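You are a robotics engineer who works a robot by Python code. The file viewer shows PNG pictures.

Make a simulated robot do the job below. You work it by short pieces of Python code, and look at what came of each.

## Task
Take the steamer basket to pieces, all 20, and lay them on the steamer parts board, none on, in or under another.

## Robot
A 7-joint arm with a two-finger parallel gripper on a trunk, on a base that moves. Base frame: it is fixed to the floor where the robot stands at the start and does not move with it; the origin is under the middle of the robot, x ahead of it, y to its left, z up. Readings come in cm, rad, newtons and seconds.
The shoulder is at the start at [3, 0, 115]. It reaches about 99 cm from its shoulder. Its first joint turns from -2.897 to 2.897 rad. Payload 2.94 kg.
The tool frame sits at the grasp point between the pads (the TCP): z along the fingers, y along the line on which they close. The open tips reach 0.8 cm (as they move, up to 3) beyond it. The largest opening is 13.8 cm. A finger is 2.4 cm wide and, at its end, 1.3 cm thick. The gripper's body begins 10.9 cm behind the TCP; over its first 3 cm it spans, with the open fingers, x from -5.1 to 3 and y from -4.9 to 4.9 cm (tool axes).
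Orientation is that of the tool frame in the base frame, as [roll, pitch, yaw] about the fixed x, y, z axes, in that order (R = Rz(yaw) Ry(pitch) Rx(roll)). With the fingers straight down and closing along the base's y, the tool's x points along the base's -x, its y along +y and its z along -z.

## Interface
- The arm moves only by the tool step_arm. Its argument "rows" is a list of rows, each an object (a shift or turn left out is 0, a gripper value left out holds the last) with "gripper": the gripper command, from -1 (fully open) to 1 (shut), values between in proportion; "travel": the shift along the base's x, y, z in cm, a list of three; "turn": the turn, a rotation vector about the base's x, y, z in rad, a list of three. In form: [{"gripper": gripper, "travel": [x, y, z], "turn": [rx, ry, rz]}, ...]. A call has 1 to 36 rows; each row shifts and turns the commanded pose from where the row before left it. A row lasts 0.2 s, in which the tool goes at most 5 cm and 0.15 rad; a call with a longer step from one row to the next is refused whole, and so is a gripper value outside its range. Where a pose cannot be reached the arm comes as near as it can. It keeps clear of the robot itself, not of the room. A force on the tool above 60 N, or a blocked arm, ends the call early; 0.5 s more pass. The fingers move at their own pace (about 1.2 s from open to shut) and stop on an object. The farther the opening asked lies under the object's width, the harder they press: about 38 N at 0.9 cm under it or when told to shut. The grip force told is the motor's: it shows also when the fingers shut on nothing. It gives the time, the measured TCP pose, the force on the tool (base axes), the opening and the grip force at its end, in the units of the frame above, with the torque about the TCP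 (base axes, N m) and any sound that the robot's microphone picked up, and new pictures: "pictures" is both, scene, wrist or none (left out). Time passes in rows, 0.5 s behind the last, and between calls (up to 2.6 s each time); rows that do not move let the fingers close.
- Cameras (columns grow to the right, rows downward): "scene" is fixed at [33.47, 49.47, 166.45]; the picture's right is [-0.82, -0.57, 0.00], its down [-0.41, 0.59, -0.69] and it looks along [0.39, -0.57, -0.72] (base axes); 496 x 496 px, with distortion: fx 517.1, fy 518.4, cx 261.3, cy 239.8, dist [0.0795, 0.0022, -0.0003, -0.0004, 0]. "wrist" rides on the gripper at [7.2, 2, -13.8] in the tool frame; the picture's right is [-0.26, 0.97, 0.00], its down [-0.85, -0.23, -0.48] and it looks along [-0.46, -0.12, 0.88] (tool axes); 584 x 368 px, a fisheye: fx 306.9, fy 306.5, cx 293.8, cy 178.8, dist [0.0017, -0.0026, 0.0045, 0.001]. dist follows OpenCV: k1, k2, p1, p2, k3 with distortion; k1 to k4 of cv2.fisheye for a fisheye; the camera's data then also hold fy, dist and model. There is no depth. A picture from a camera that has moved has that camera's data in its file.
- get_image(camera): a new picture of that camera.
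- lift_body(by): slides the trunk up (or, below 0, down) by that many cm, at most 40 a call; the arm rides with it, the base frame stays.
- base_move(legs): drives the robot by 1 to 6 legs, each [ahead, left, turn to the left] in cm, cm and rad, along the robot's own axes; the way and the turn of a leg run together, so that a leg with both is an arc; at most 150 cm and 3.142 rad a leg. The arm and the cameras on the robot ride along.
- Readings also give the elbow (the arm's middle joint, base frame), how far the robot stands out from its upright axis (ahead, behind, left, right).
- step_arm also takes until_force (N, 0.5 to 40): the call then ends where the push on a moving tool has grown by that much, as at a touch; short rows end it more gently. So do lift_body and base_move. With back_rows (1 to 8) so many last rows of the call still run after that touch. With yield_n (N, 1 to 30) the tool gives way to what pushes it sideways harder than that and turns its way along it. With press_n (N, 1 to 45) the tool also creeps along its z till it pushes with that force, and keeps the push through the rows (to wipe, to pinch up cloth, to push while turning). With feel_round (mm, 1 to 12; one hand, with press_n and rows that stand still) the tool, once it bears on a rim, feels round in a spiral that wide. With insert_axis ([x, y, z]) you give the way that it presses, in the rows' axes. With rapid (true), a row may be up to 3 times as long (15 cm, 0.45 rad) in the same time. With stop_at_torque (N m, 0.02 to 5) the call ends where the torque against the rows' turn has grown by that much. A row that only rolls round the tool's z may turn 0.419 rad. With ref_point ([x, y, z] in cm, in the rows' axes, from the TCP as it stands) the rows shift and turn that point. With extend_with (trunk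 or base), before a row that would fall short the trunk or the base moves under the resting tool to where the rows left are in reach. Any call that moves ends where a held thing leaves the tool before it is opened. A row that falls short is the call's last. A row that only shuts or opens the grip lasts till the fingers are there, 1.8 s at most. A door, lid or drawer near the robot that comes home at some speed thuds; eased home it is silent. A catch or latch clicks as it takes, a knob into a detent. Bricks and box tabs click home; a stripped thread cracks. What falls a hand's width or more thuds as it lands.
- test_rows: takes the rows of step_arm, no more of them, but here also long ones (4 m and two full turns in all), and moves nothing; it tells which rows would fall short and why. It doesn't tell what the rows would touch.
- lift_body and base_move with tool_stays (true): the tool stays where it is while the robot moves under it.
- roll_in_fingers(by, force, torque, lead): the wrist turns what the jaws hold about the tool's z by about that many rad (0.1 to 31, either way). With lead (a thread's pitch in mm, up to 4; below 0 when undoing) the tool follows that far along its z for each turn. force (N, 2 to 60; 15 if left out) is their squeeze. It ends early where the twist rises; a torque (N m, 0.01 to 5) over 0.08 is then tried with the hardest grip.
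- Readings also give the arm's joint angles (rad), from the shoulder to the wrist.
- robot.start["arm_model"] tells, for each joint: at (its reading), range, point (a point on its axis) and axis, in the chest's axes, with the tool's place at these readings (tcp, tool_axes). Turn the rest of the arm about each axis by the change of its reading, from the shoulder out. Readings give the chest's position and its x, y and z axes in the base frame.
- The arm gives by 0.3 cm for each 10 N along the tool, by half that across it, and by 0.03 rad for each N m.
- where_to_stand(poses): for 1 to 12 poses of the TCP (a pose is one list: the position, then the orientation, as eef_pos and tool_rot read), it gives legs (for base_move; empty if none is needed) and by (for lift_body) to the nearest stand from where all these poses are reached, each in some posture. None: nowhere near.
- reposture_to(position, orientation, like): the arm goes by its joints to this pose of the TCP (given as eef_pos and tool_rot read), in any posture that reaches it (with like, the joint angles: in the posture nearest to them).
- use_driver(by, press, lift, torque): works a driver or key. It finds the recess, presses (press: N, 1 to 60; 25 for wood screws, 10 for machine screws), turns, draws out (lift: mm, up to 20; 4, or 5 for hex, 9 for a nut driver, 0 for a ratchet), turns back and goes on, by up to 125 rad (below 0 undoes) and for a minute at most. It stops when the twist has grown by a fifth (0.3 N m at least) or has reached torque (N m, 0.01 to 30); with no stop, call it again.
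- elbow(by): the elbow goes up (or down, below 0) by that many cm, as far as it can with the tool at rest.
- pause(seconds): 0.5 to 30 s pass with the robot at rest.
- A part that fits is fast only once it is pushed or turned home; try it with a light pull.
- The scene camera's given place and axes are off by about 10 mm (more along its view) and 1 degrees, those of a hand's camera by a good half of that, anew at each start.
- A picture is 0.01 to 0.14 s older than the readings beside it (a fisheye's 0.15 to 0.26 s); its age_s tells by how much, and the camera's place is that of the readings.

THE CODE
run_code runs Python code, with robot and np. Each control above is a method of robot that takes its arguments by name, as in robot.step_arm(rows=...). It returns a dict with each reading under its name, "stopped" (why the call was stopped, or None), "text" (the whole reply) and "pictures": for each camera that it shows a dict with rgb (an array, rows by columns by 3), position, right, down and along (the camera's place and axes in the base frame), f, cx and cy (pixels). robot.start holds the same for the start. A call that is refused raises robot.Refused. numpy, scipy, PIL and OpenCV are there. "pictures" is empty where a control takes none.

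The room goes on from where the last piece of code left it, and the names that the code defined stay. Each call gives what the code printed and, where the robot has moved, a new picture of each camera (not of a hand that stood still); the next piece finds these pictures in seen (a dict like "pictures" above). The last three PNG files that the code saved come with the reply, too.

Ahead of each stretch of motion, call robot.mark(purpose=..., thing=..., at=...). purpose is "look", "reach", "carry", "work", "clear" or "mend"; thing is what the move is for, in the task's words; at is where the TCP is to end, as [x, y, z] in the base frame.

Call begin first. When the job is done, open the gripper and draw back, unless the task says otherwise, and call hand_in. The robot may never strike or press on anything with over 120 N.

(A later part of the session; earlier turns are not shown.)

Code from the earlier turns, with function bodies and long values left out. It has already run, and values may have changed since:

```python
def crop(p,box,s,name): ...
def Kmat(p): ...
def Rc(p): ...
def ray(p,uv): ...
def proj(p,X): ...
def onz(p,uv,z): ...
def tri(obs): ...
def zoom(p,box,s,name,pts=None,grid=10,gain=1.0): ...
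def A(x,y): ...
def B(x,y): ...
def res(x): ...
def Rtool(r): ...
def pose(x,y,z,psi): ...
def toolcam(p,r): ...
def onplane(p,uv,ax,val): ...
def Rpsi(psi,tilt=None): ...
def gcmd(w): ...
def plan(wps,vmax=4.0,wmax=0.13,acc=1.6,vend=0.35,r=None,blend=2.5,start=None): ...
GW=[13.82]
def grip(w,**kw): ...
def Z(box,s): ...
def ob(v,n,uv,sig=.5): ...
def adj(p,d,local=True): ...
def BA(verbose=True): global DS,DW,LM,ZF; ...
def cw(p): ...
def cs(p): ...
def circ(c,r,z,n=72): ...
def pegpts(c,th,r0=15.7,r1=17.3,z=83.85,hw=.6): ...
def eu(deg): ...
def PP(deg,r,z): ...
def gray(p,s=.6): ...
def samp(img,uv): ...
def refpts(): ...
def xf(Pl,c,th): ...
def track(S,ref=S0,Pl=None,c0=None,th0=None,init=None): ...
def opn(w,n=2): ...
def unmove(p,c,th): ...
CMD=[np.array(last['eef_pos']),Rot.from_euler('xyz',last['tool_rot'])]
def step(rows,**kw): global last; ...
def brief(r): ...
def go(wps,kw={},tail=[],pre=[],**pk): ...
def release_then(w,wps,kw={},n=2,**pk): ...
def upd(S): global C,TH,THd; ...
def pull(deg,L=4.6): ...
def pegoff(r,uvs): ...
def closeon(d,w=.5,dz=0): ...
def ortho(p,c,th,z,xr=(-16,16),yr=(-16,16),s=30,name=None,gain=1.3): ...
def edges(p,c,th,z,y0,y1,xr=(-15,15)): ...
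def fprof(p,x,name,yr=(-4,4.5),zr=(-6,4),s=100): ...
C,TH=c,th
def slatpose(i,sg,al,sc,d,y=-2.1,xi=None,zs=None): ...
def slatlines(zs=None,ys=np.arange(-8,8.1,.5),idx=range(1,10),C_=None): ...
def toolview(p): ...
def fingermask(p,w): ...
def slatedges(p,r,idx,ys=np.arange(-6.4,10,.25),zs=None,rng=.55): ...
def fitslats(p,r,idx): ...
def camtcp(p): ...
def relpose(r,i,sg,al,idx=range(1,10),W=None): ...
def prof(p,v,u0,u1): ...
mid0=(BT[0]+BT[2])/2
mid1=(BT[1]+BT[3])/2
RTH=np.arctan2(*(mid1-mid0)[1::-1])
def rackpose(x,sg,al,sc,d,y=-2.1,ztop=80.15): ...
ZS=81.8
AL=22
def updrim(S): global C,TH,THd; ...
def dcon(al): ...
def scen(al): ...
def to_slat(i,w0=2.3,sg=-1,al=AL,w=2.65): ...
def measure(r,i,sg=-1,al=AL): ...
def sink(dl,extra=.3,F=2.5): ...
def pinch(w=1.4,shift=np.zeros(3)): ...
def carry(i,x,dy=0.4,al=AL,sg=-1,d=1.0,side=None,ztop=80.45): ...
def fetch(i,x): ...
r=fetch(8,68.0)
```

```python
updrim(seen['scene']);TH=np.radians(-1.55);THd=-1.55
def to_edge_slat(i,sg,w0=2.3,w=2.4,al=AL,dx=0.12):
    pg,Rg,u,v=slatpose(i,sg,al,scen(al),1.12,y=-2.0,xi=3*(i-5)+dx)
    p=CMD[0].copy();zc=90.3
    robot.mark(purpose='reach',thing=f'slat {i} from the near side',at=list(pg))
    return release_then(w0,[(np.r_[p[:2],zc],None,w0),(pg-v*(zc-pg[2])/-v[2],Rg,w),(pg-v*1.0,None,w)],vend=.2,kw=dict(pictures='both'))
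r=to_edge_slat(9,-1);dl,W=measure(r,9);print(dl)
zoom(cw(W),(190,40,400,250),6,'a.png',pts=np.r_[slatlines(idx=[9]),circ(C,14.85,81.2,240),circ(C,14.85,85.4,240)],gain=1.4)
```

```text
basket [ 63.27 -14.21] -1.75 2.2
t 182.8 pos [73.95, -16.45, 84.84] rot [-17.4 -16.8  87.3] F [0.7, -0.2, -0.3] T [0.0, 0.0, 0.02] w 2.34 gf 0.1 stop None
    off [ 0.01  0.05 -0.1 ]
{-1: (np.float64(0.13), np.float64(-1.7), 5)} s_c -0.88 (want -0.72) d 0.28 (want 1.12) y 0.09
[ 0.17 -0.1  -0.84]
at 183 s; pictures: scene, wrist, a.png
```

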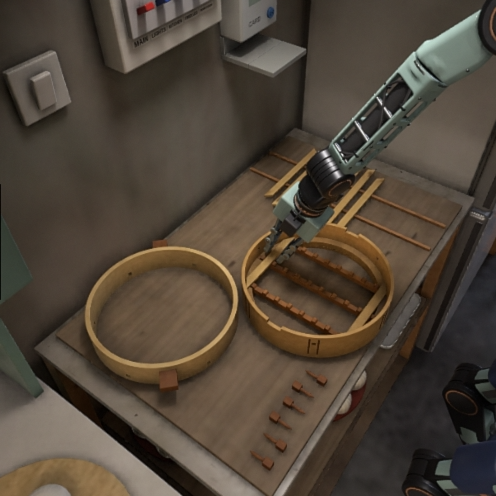

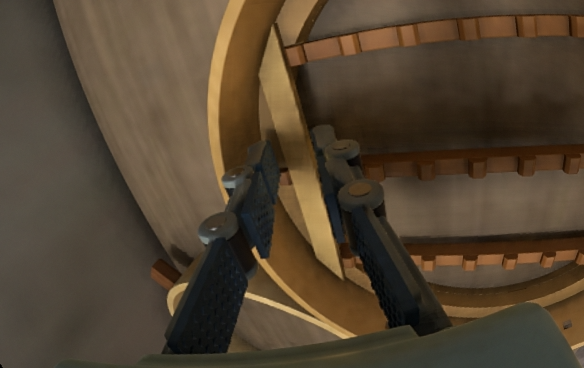

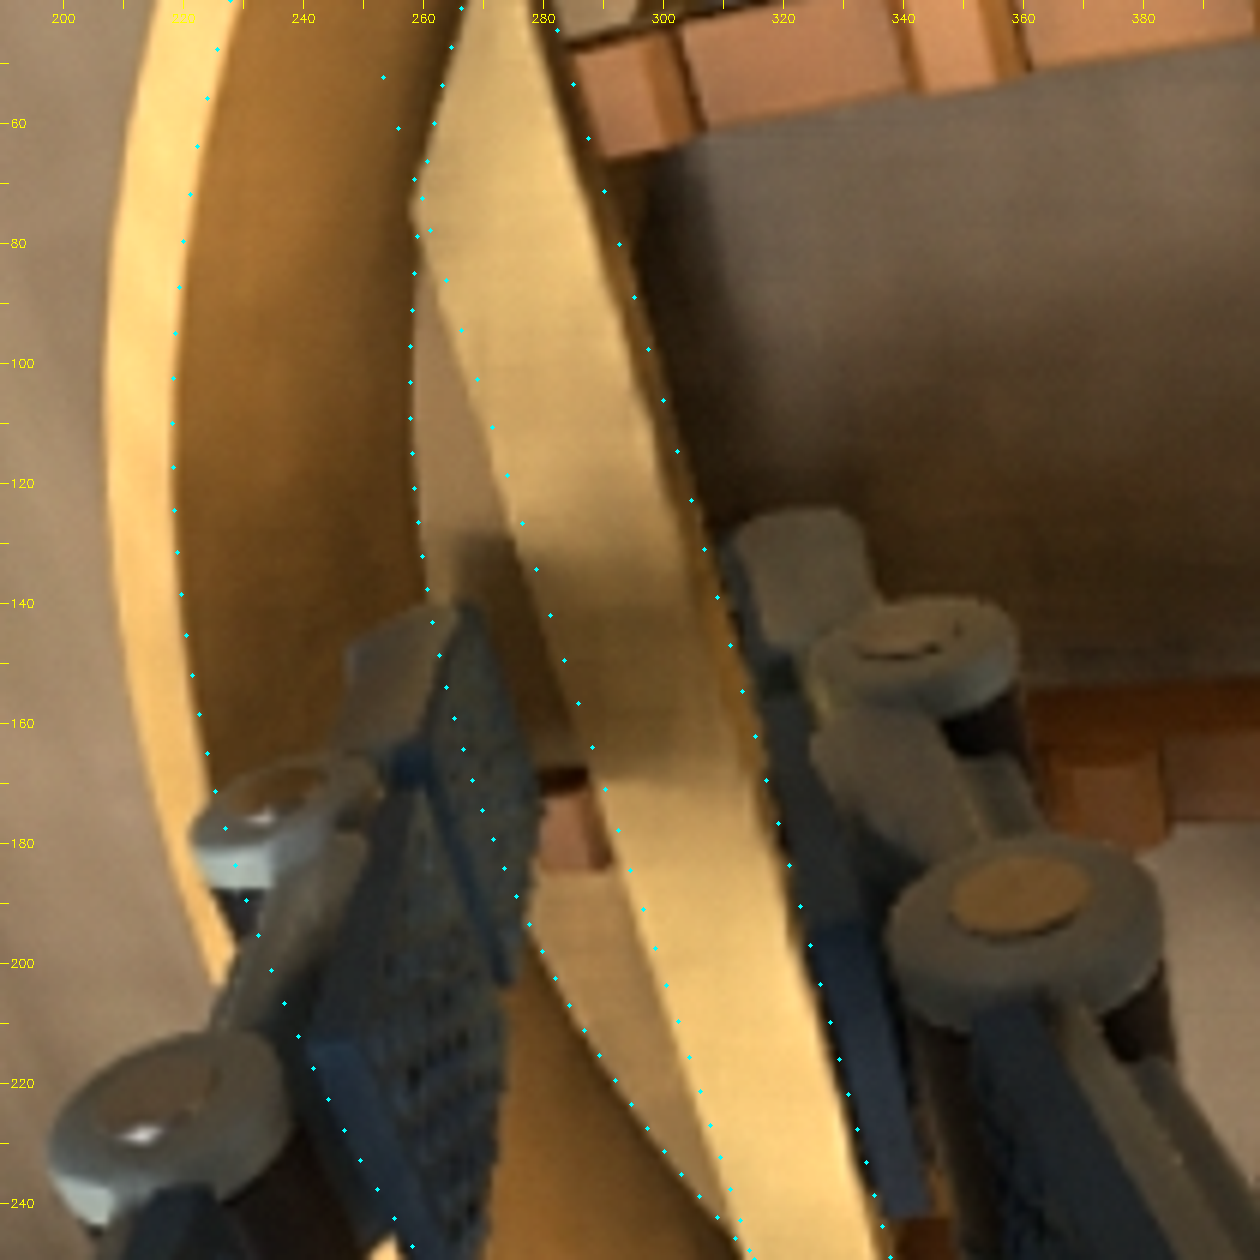

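```python
e0,_,u,v=slatpose(9,-1,AL,-.68,1.15,y=-2.0,xi=12.11);dl=e0-camtcp(W)[0];print(dl)
r=step([{'travel':list(dl*f)} for f in(.25,.25,.2,.15,.1,.05)],until_force=4,pictures='both')
W=robot.get_image(camera='wrist')['pictures']['wrist'];q=camtcp(W)[0];e00=slatpose(9,-1,AL,0,0,y=-2.0,xi=12.11)[0];print((q-e00)@u,(q-e00)@v)
zoom(cw(W),(190,40,400,250),6,'a.png',pts=np.r_[slatlines(idx=[9]),circ(C,14.85,81.2,240),circ(C,14.85,85.4,240)],gain=1.4)
```

```text
[ 0.12  0.   -0.88]
t 184.5 pos [73.98, -16.41, 84.11] rot [-17.4 -16.8  87.5] F [-0.5, 0.6, -0.1] T [0.04, 0.03, -0.02] w 2.34 gf 0.2 stop None
    off [-0.08  0.07  0.09]
-0.5266704256073065 1.0496656461097107
at 185 s; pictures: scene, wrist, a.png
```

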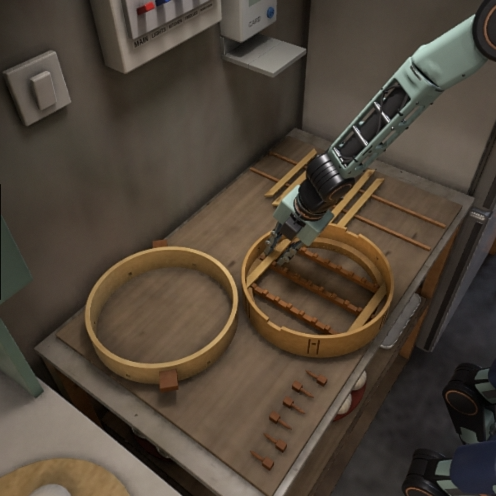

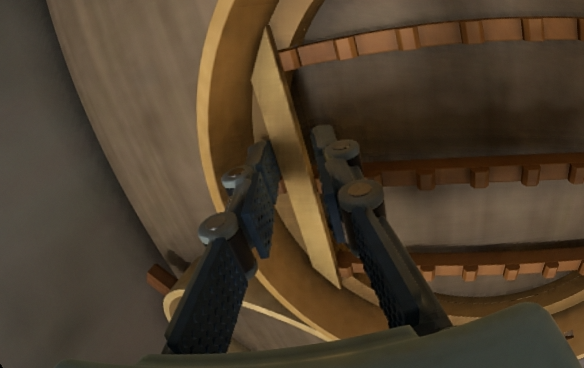

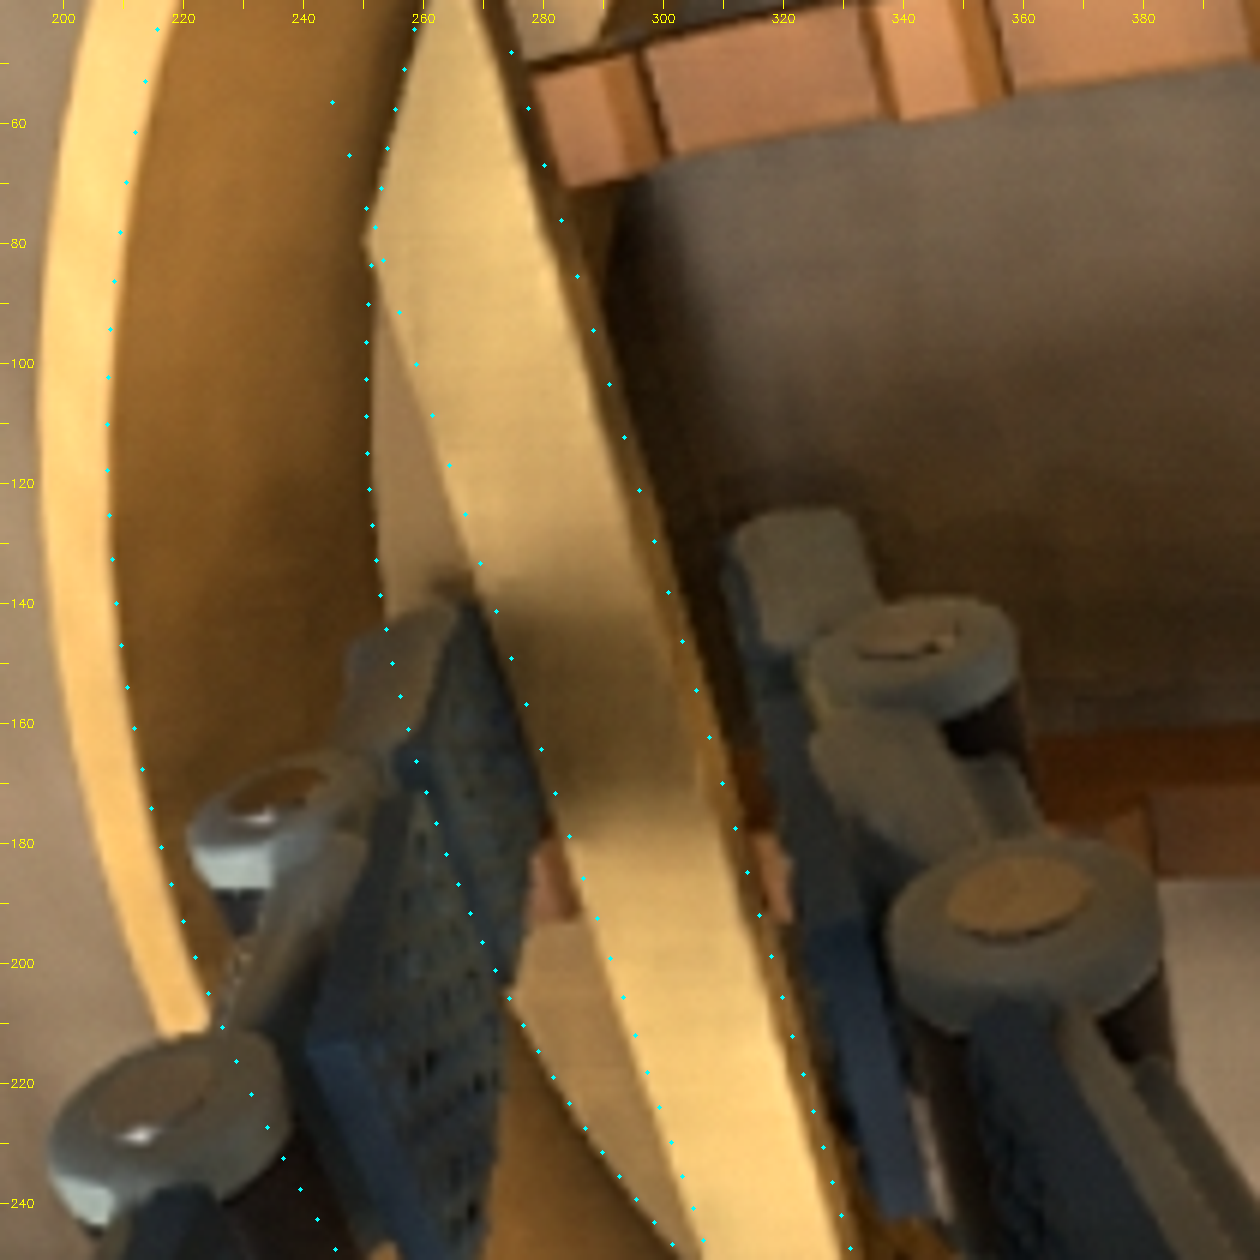

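```python
r=pinch(shift=v*.1-u*.12)
assert 1.72<r['width']<1.98 and r['grip_force']>8
r=carry(9,64.7,side=-1.5)
zoom(r['pictures']['wrist'],(150,0,450,340),3,'b.png',gain=1.8)
zoom(r['pictures']['scene'],(235,215,405,365),7,'c.png',gain=1.4)
```

```text
t 185.3 pos [74.08, -16.54, 84.15] rot [-17.5 -16.9  87.3] F [-0.3, 0.1, 2.1] T [0.01, -0.03, 0.03] w 1.86 gf 15.3 stop None
    ['mean force: [-0.3, 0.53, 1.58]']
    off [-0.1  -0.09  0.14]
t 189.7 pos [63.54, -46.43, 82.77] rot [-17.4 -16.9  87.9] F [-0.9, -0.5, 0.4] T [-0.02, 0.03, -0.02] w 1.86 gf 14.8 stop None
    off [-0.07  0.05 -0.01]
at 190 s; pictures: scene, wrist, b.png, c.png
```

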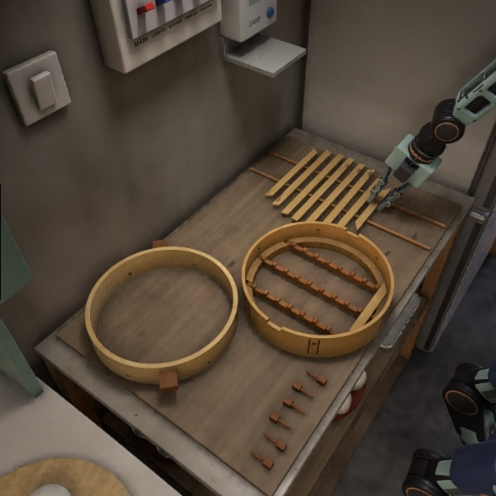

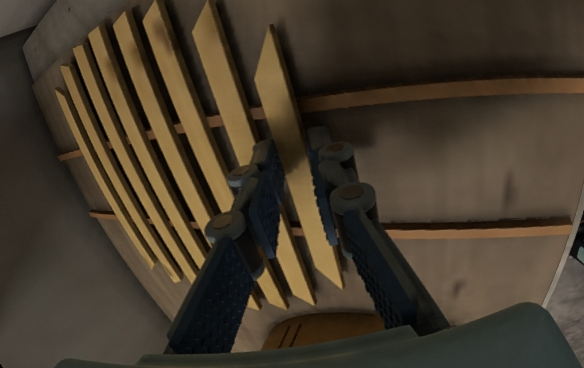

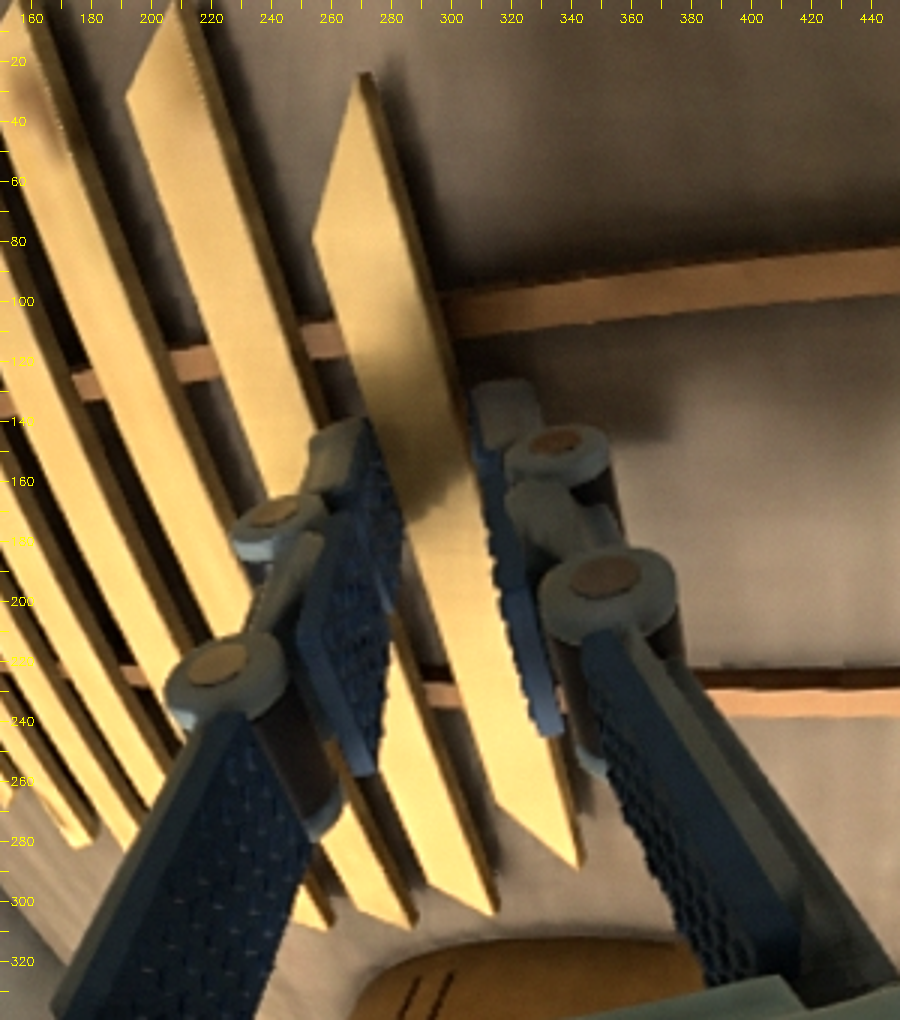

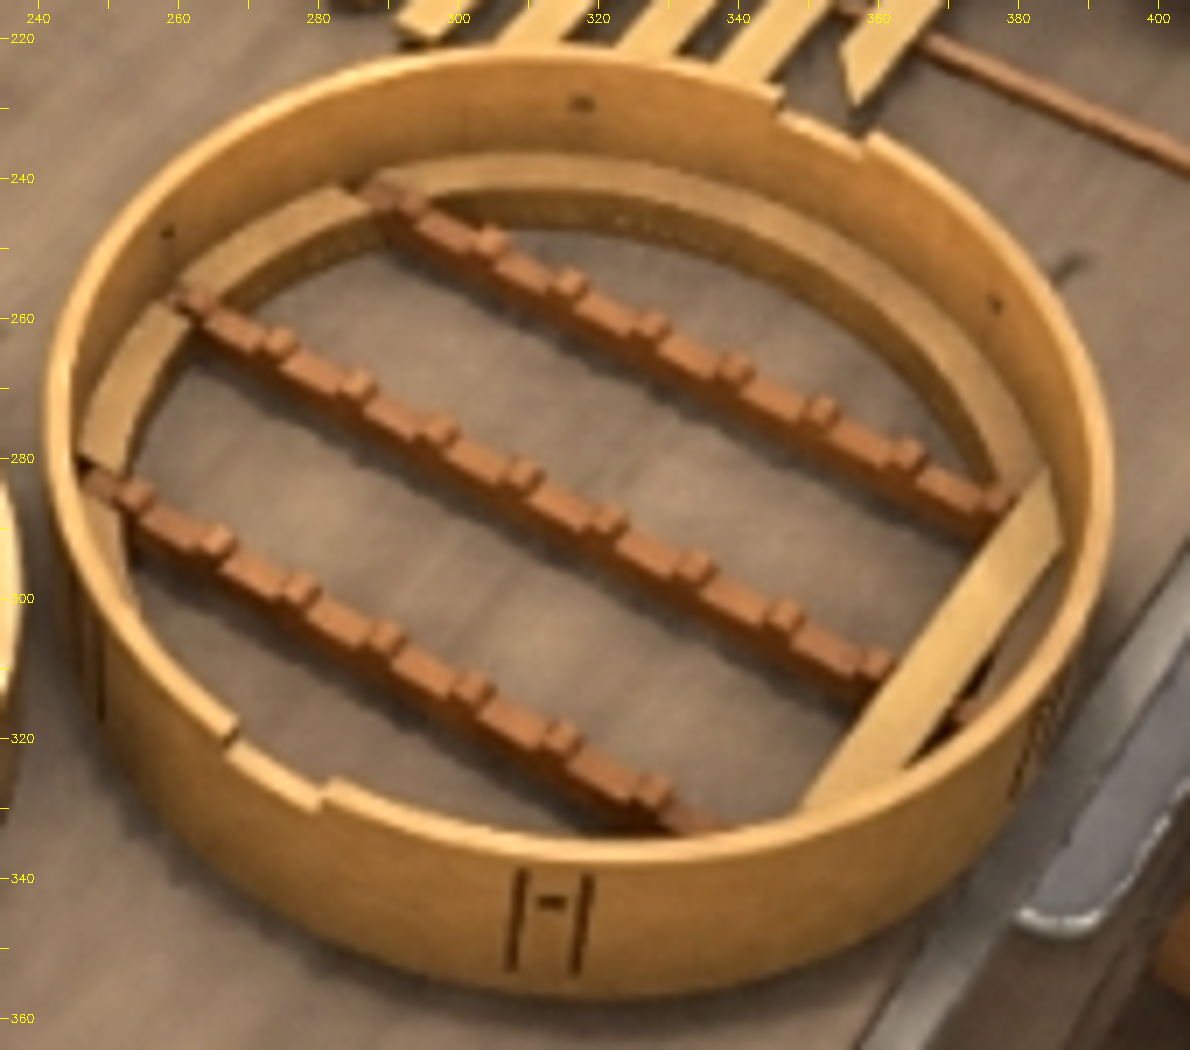

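```python
updrim(seen['scene']);TH=np.radians(-1.55);THd=-1.55
r=to_edge_slat(1,+1,dx=-.1)
W=robot.get_image(camera='wrist')['pictures']['wrist']
zoom(cw(W),(210,30,420,250),6,'a.png',pts=np.r_[slatlines(idx=[1]),circ(C,14.85,81.2,240),circ(C,14.85,85.4,240)],gain=1.5)
ortho(cw(W),C,TH,ZS,xr=(-16,-8),yr=(-10,8),s=60,name='b.png',gain=1.5)
print(camtcp(W)[0])
```

```text
basket [ 63.26 -14.2 ] -1.78 2.4
t 193.5 pos [52.46, -15.75, 84.84] rot [17.5 17.1 87.2] F [0.3, -0.6, -0.5] T [-0.04, 0.03, -0.01] w 2.3 gf 0.1 stop None
    off [-0.05  0.16 -0.1 ]
[ 52.67 -15.75  84.84]
at 194 s; pictures: scene, wrist, a.png, b.png
```

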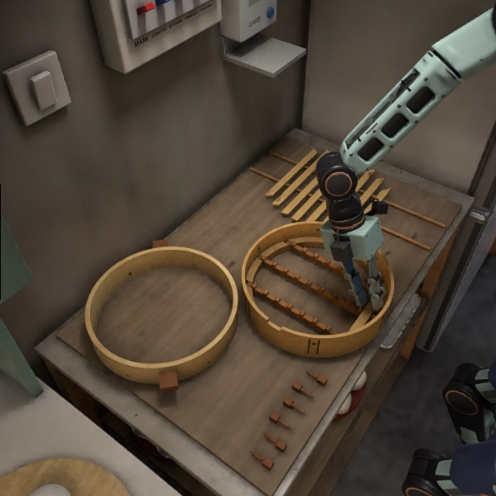

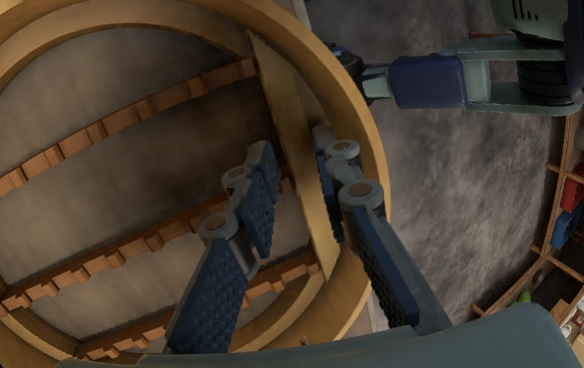

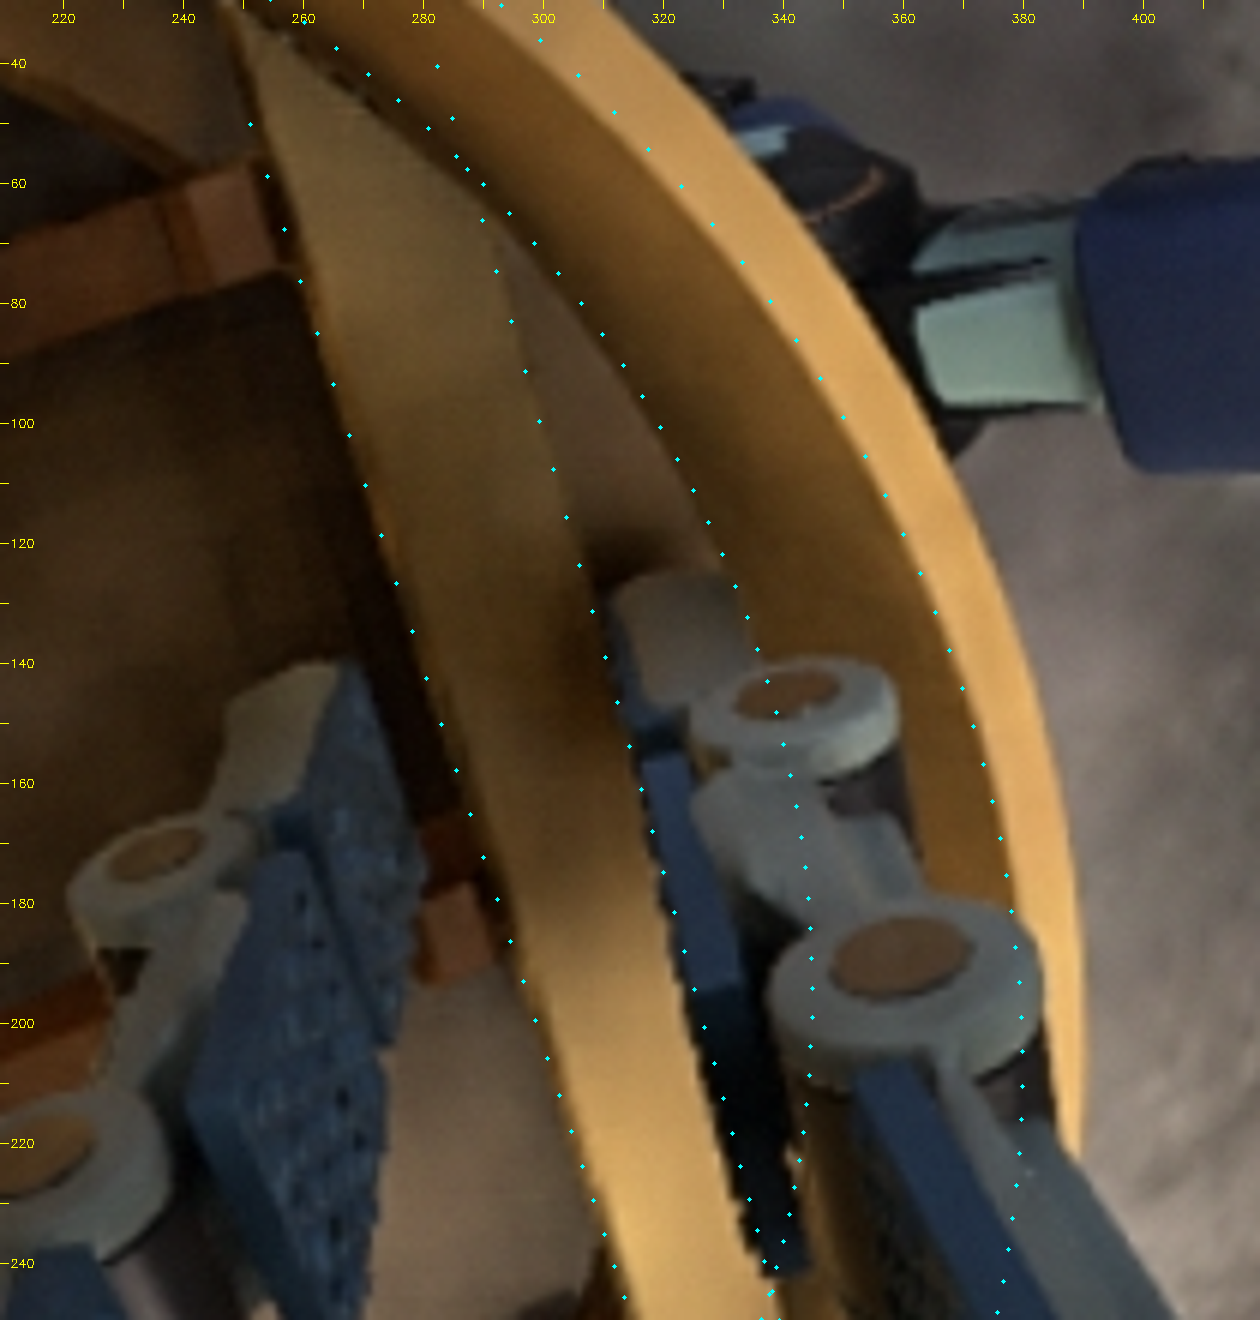

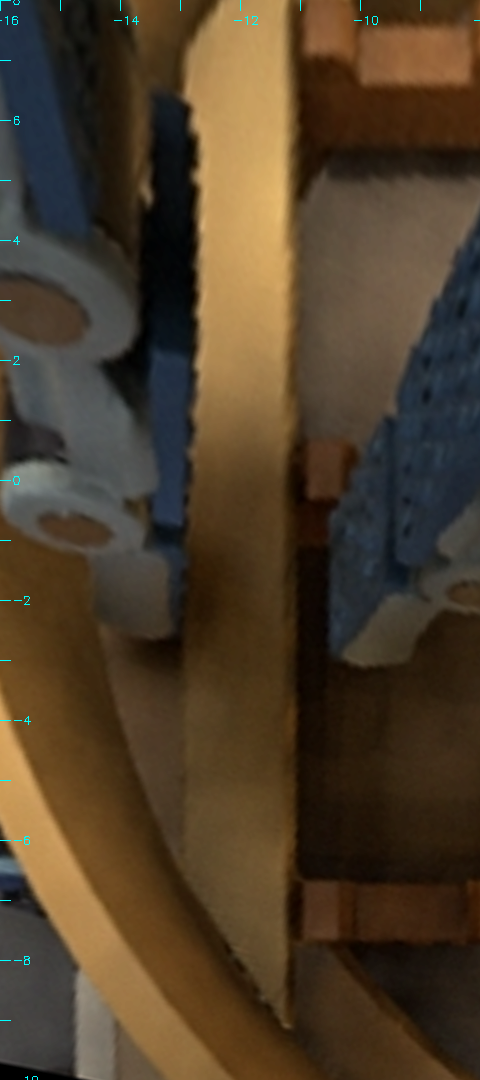

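```python
e0,_,u,v=slatpose(1,1,AL,-.65,1.12,y=-1.72,xi=-12.09);dl=e0-camtcp(W)[0];print(dl)
lat=dl-v*(dl@v)
r=step([{'travel':list(lat*a+v*(dl@v)*f)} for a,f in((.7,.2),(.3,.25),(0,.2),(0,.15),(0,.12),(0,.08))],until_force=4,pictures='both')
W=robot.get_image(camera='wrist')['pictures']['wrist'];q=camtcp(W)[0];e00=slatpose(1,1,AL,0,0,y=-1.72,xi=-12.09)[0];print((q-e00)@u,(q-e00)@v)
zoom(cw(W),(210,30,420,250),6,'a.png',pts=np.r_[slatlines(idx=[1]),circ(C,14.85,81.2,240),circ(C,14.85,85.4,240)],gain=1.5)
```

```text
[-0.45  0.13 -0.85]
t 195.0 pos [51.95, -15.76, 84.13] rot [17.5 17.1 87.1] F [-0.2, 0.0, 0.0] T [-0.04, -0.01, -0.06] w 2.3 gf 0.1 stop None
    off [-0.09 -0.04  0.08]
-0.8034669742130798 1.0516997781498203
at 195 s; pictures: scene, wrist, a.png
```

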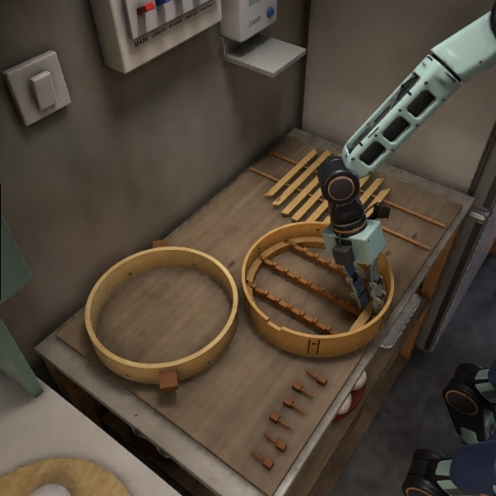

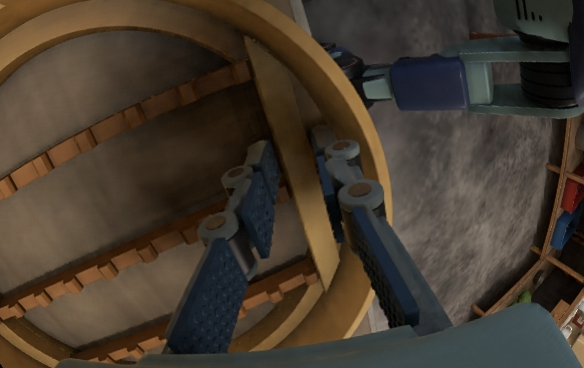

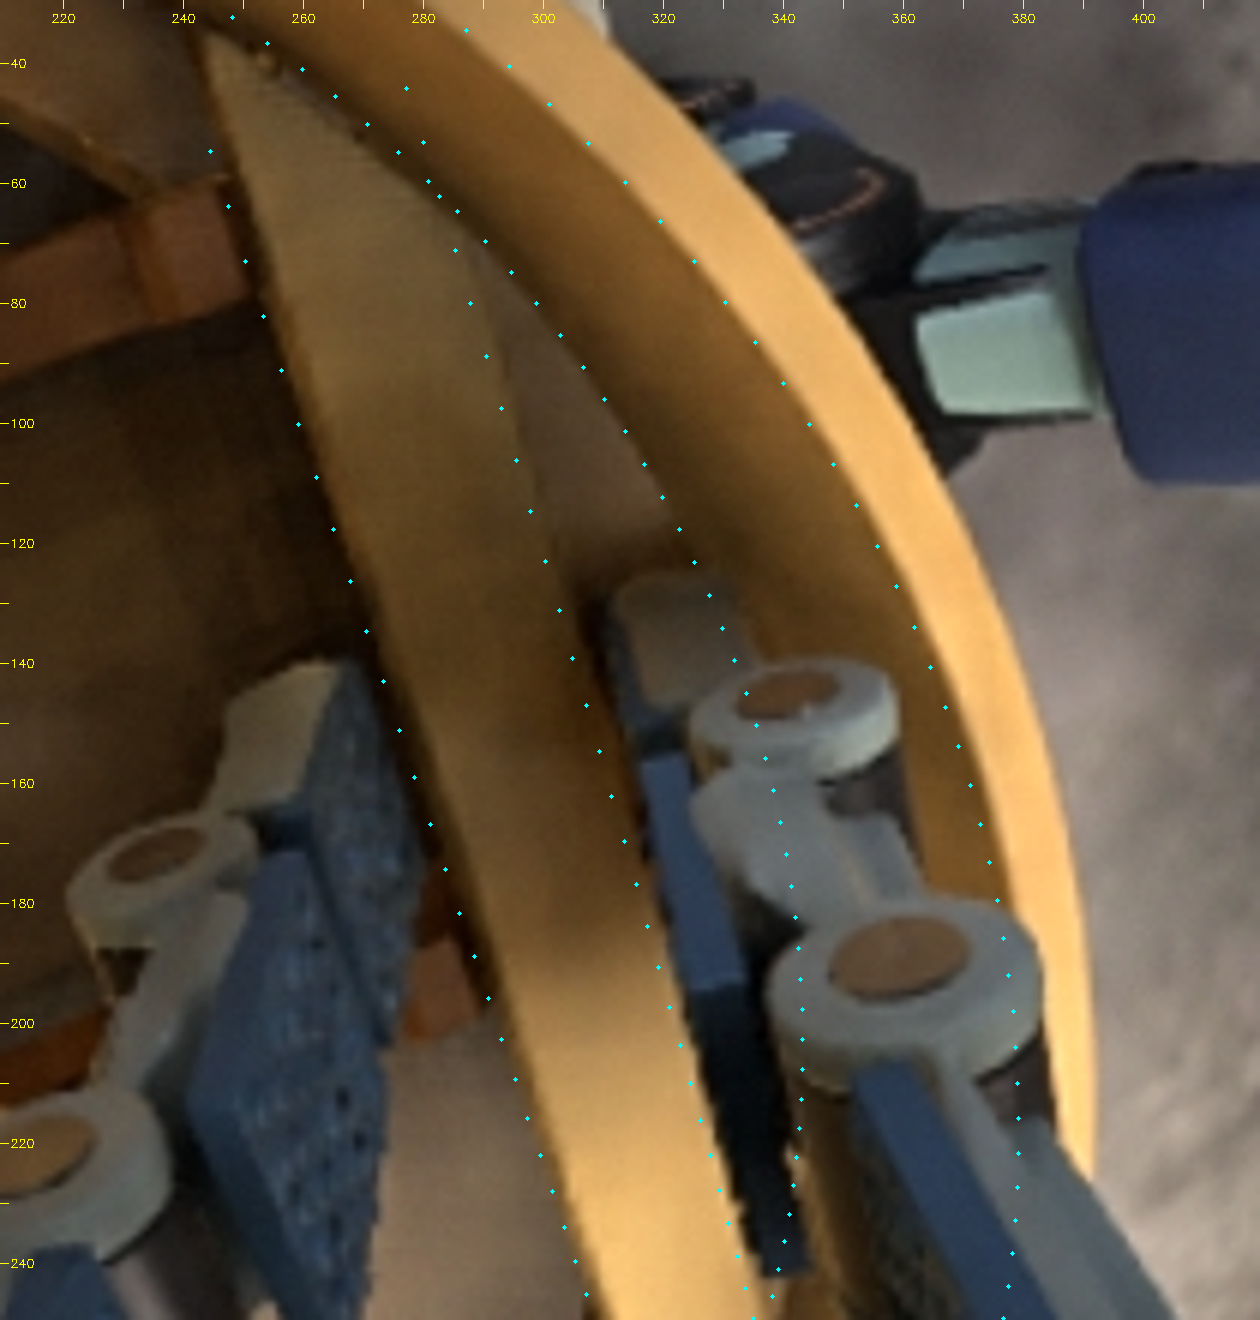

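```python
r=pinch(shift=v*.08+u*.05)
assert 1.72<r['width']<1.98 and r['grip_force']>8
r=carry(1,60.3,sg=1,side=1.5,dy=.3)
zoom(r['pictures']['wrist'],(150,0,450,340),3,'b.png',gain=1.8)
zoom(r['pictures']['scene'],(235,215,405,365),7,'c.png',gain=1.4)
```

```text
t 195.9 pos [51.97, -15.74, 84.12] rot [17.7 17.1 87.1] F [-0.3, -1.0, 3.0] T [0.02, 0.07, 0.01] w 1.83 gf 14.8 stop None
    ['mean force: [-0.14, -0.34, 3.6]']
    off [-0.05 -0.01  0.13]
t 200.3 pos [61.3, -46.55, 82.7] rot [17.2 17.1 87.6] F [0.1, -1.0, 1.1] T [-0.02, 0.0, 0.0] w 1.83 gf 14.5 stop None
    off [-0.03 -0.01 -0.08]
at 200 s; pictures: scene, wrist, b.png, c.png
```

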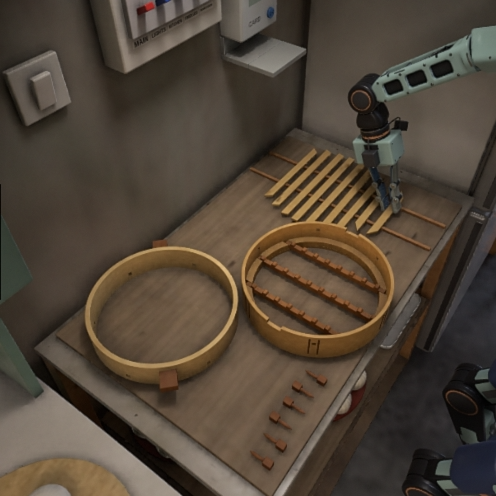

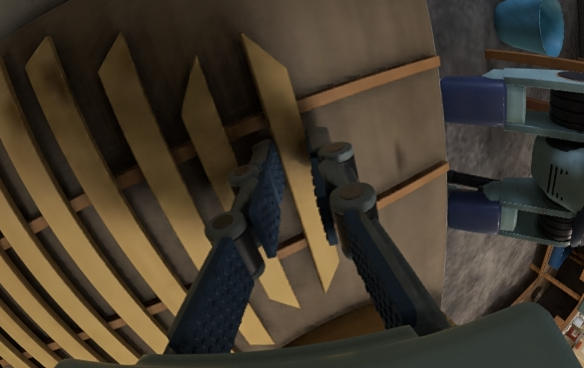

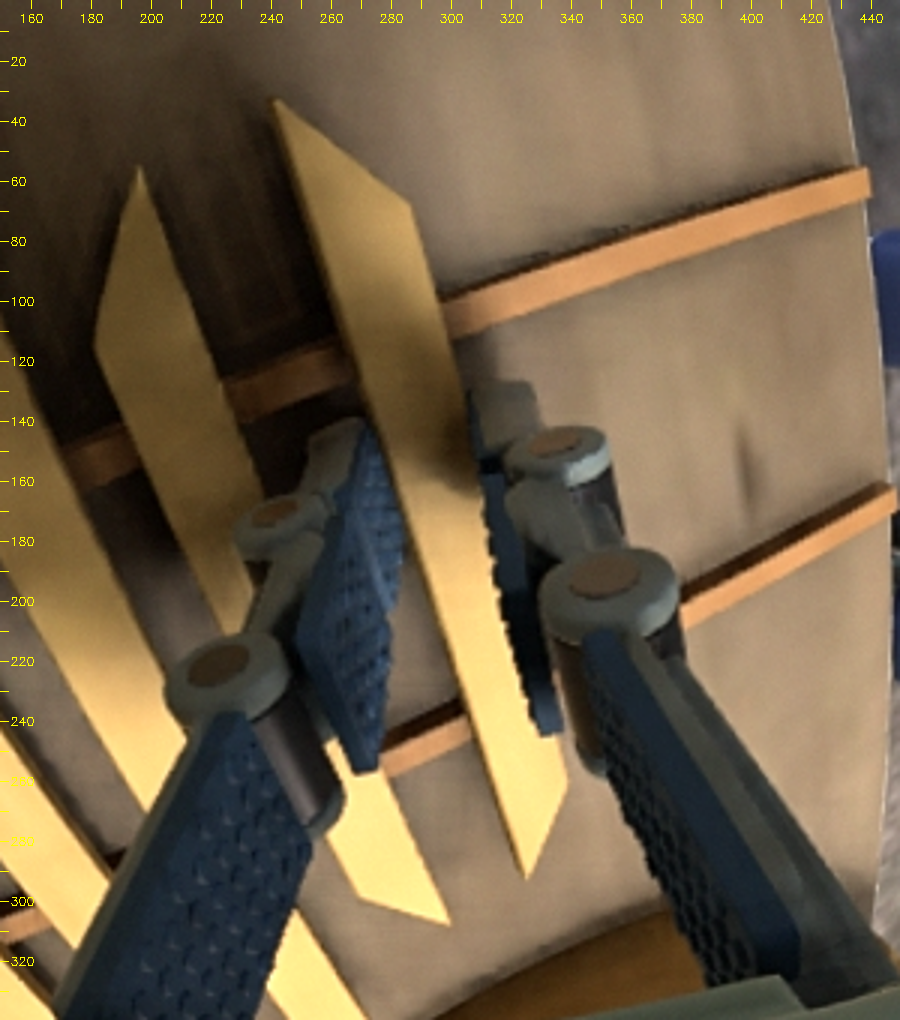

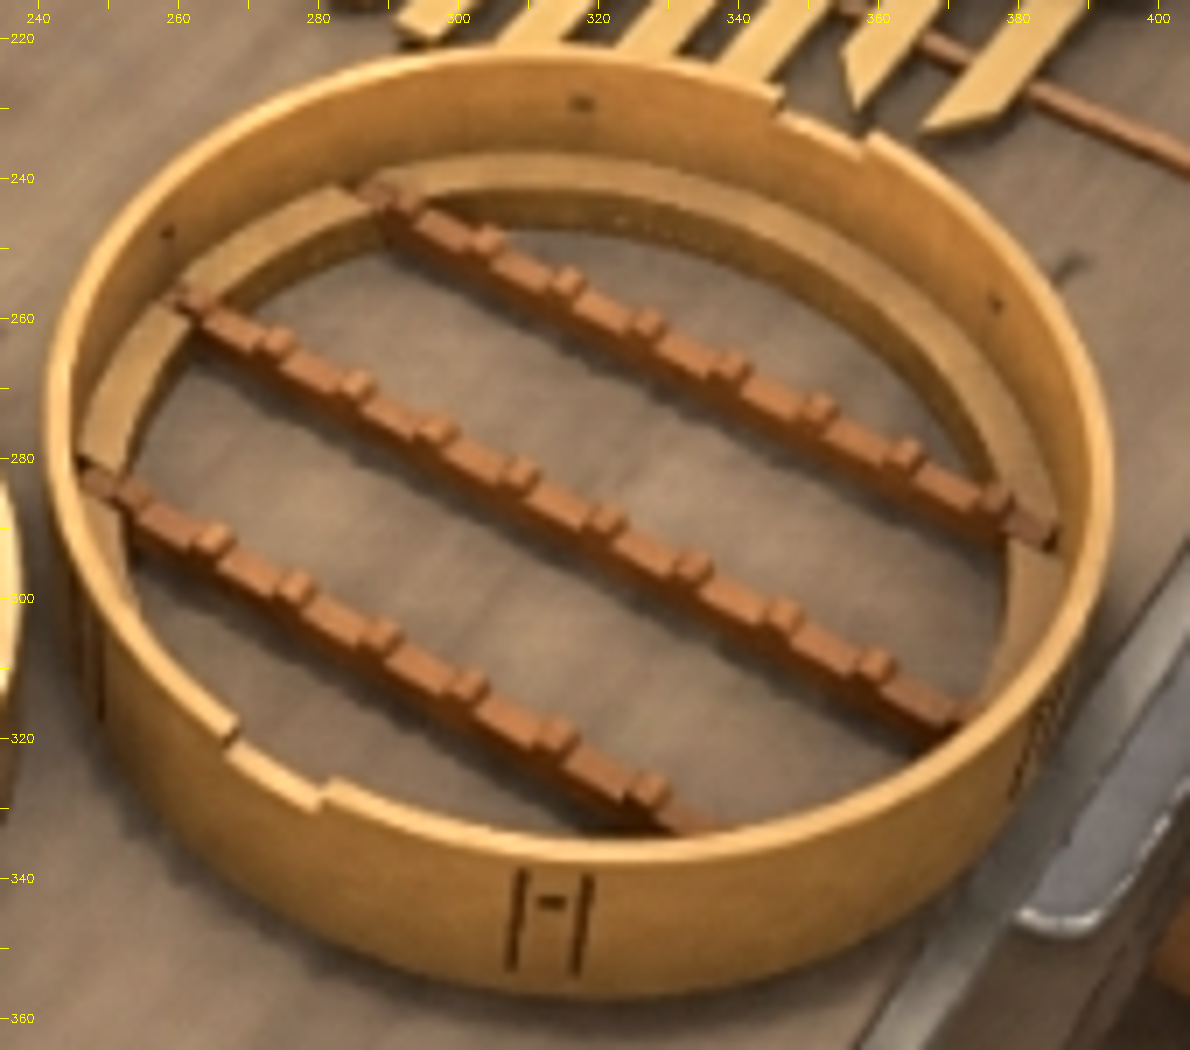

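```python
updrim(seen['scene']);TH=np.radians(-1.5);THd=-1.5
ZG=83.45
def to_bearer(yb,name,w0):
    pg=np.r_[C,ZG]+eu(90)*yb;p=CMD[0].copy();zc=90.3
    robot.mark(purpose='reach',thing=name,at=list(pg))
    return release_then(w0,[(np.r_[p[:2],zc],None,w0),(np.r_[pg[:2],zc],Rpsi(THd),2.4),(pg,None,2.4)],vend=.2,kw=dict(pictures='both'))
r=to_bearer(-7.5,'right bearer',2.3)
W=robot.get_image(camera='wrist')['pictures']['wrist']
def blines(yb,z=81.2): return xf(np.array([[x,yb+s*.5,z] for s in(-1,1) for x in np.arange(-12,12.1,.5)]),C,TH)
zoom(cw(W),(190,0,400,330),4,'a.png',pts=blines(-7.5),gain=1.5)
ortho(cw(W),C,TH,81.2,xr=(-14,14),yr=(-12,3),s=45,name='b.png',gain=1.5);print(camtcp(W)[0])
```

```text
basket [ 63.26 -14.2 ] -1.79 2.5
t 205.2 pos [63.16, -21.88, 83.44] rot [-0.3 -0.1 -1.2] F [0.5, -0.3, -0.4] T [-0.01, 0.0, 0.02] w 2.31 gf 0.0 stop None
    off [ 0.09 -0.18 -0.01]
[ 63.16 -21.88  83.39]
at 205 s; pictures: scene, wrist, a.png, b.png
```

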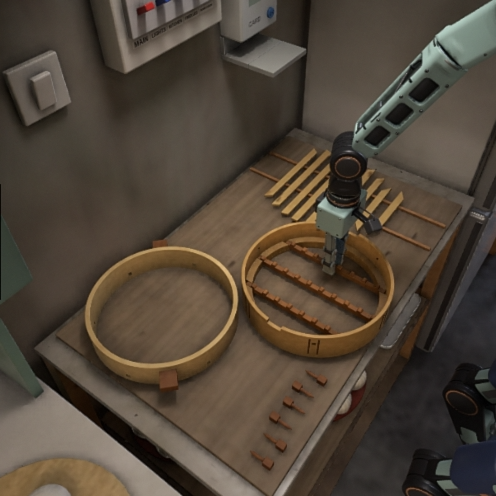

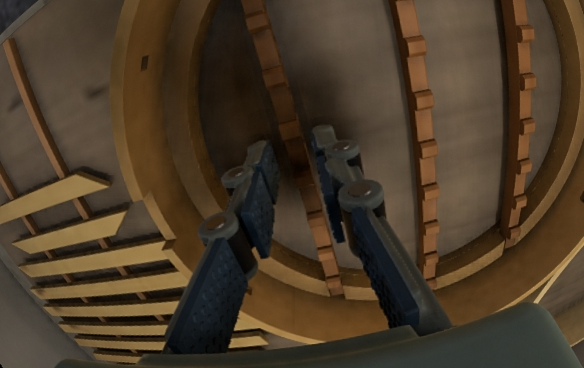

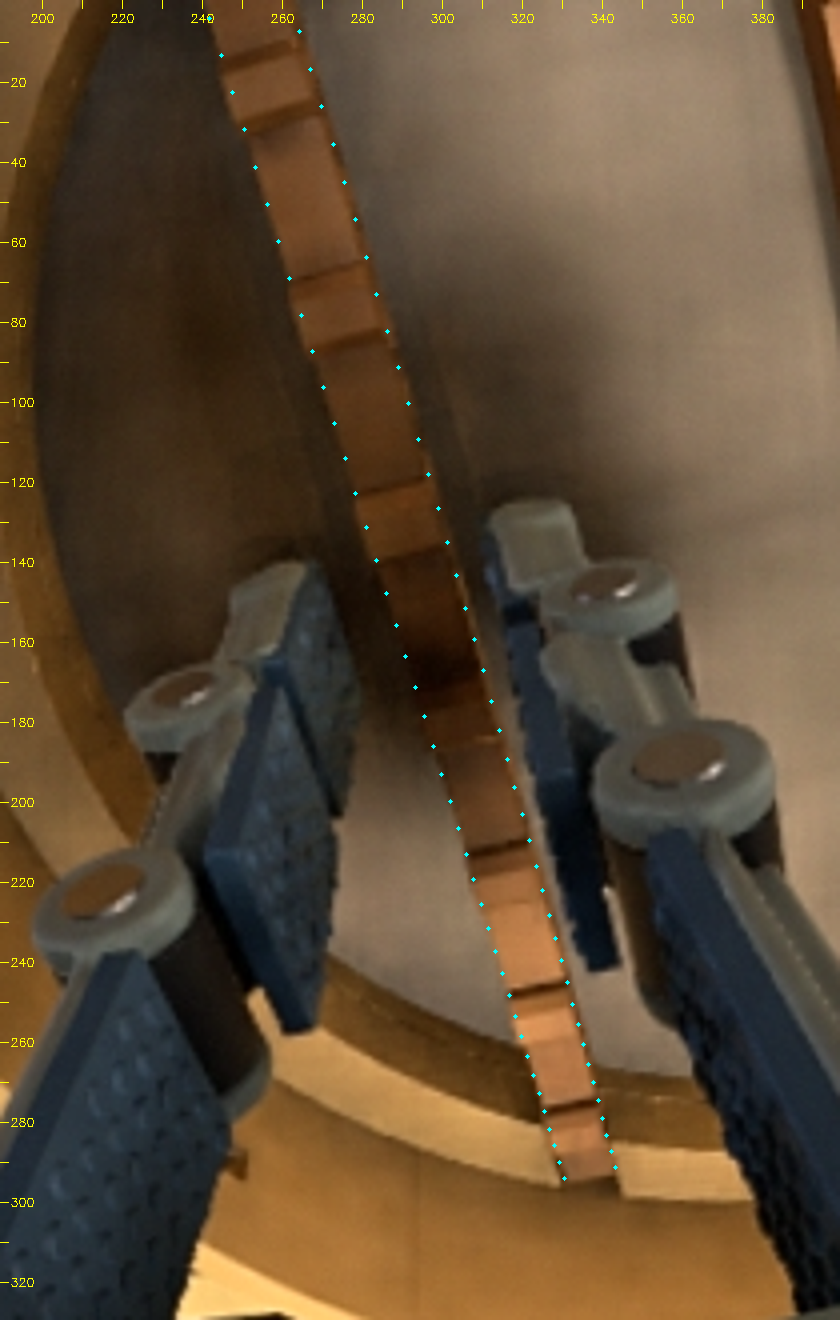

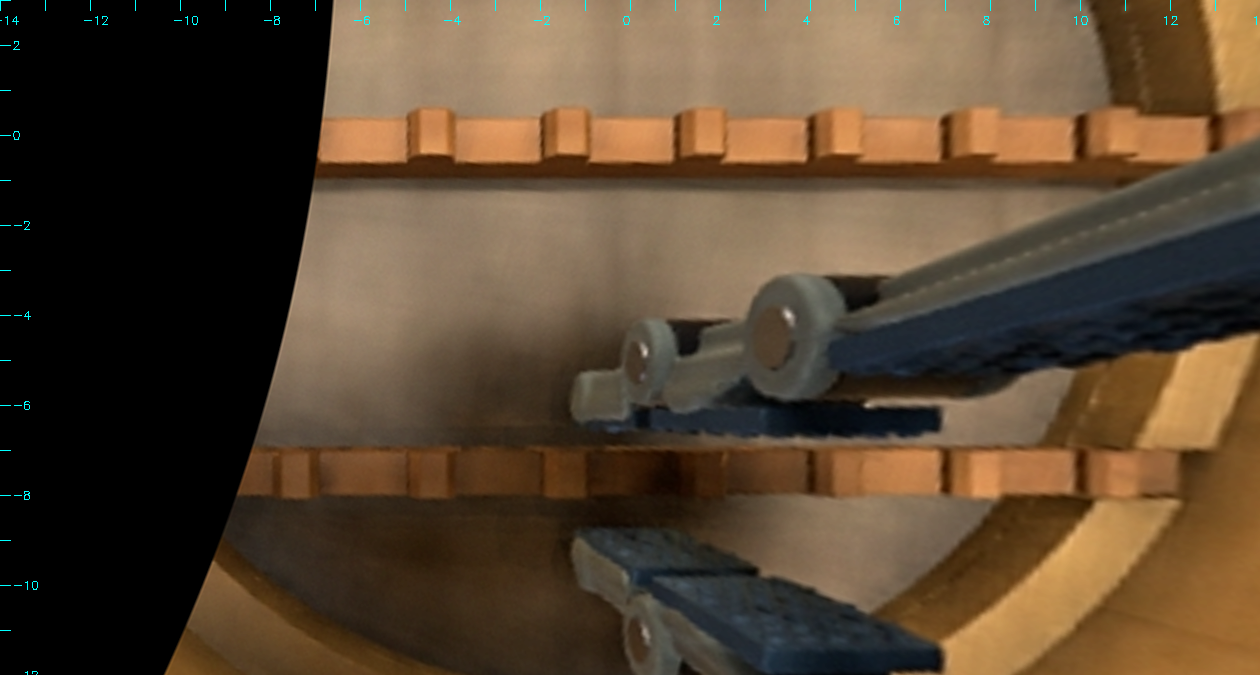

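```python
def close_bearer(dy,dpsi=0):
    GW[0]=.4
    r=step([{'travel':list(eu(90)*dy),'turn':[0,0,np.radians(dpsi)],'gripper':gcmd(1.6)},{'gripper':gcmd(.4)},{}])
    assert .9<r['width']<1.25 and r['grip_force']>10;return r
def carry_bearer(x,side,name,zend,dy=.3):
    c=mid0+(mid1-mid0)*(x-mid0[0])/(mid1[0]-mid0[0]);pt=np.array([c[0],c[1]+dy,zend]);Rt=Rpsi(90+np.degrees(RTH))
    robot.mark(purpose='carry',thing=name,at=list(pt))
    p=CMD[0].copy();zc=91.0
    pre=[{'travel':[0,0,z]} for z in(.25,.5,.75)];st=[CMD[0]+[0,0,1.5],CMD[1]]
    rows,g=plan([(np.r_[p[:2]+eu(90)[:2]*side,zc],),(np.r_[pt[:2],zc],Rt),(pt+[0,0,2.5],),(pt,)],start=st,vmax=3.4,wmax=.13,acc=1.1,vend=.12,blend=1.2)
    print(len(rows));return step(pre+rows,pictures='both')
close_bearer(.18,-.3)
r=carry_bearer(56.5,.8,'right bearer',83.75)
zoom(r['pictures']['wrist'],(150,0,450,340),3,'b.png',gain=1.8)
```

```text
t 206.1 pos [63.13, -21.65, 83.33] rot [-0.3  0.  -1.8] F [-0.4, -0.6, -0.2] T [-0.05, -0.02, -0.02] w 0.99 gf 23.8 stop None
    ['mean force: [0.03, -0.08, -0.22]']
    off [ 0.02 -0.06 -0.12]
20
t 211.1 pos [56.46, -44.42, 83.83] rot [ 0.  -0.2 89. ] F [-0.4, 0.7, 0.5] T [-0.02, -0.01, 0.01] w 0.99 gf 23.8 stop None
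    off [-0.04 -0.07  0.08]
at 211 s; pictures: scene, wrist, b.png
```

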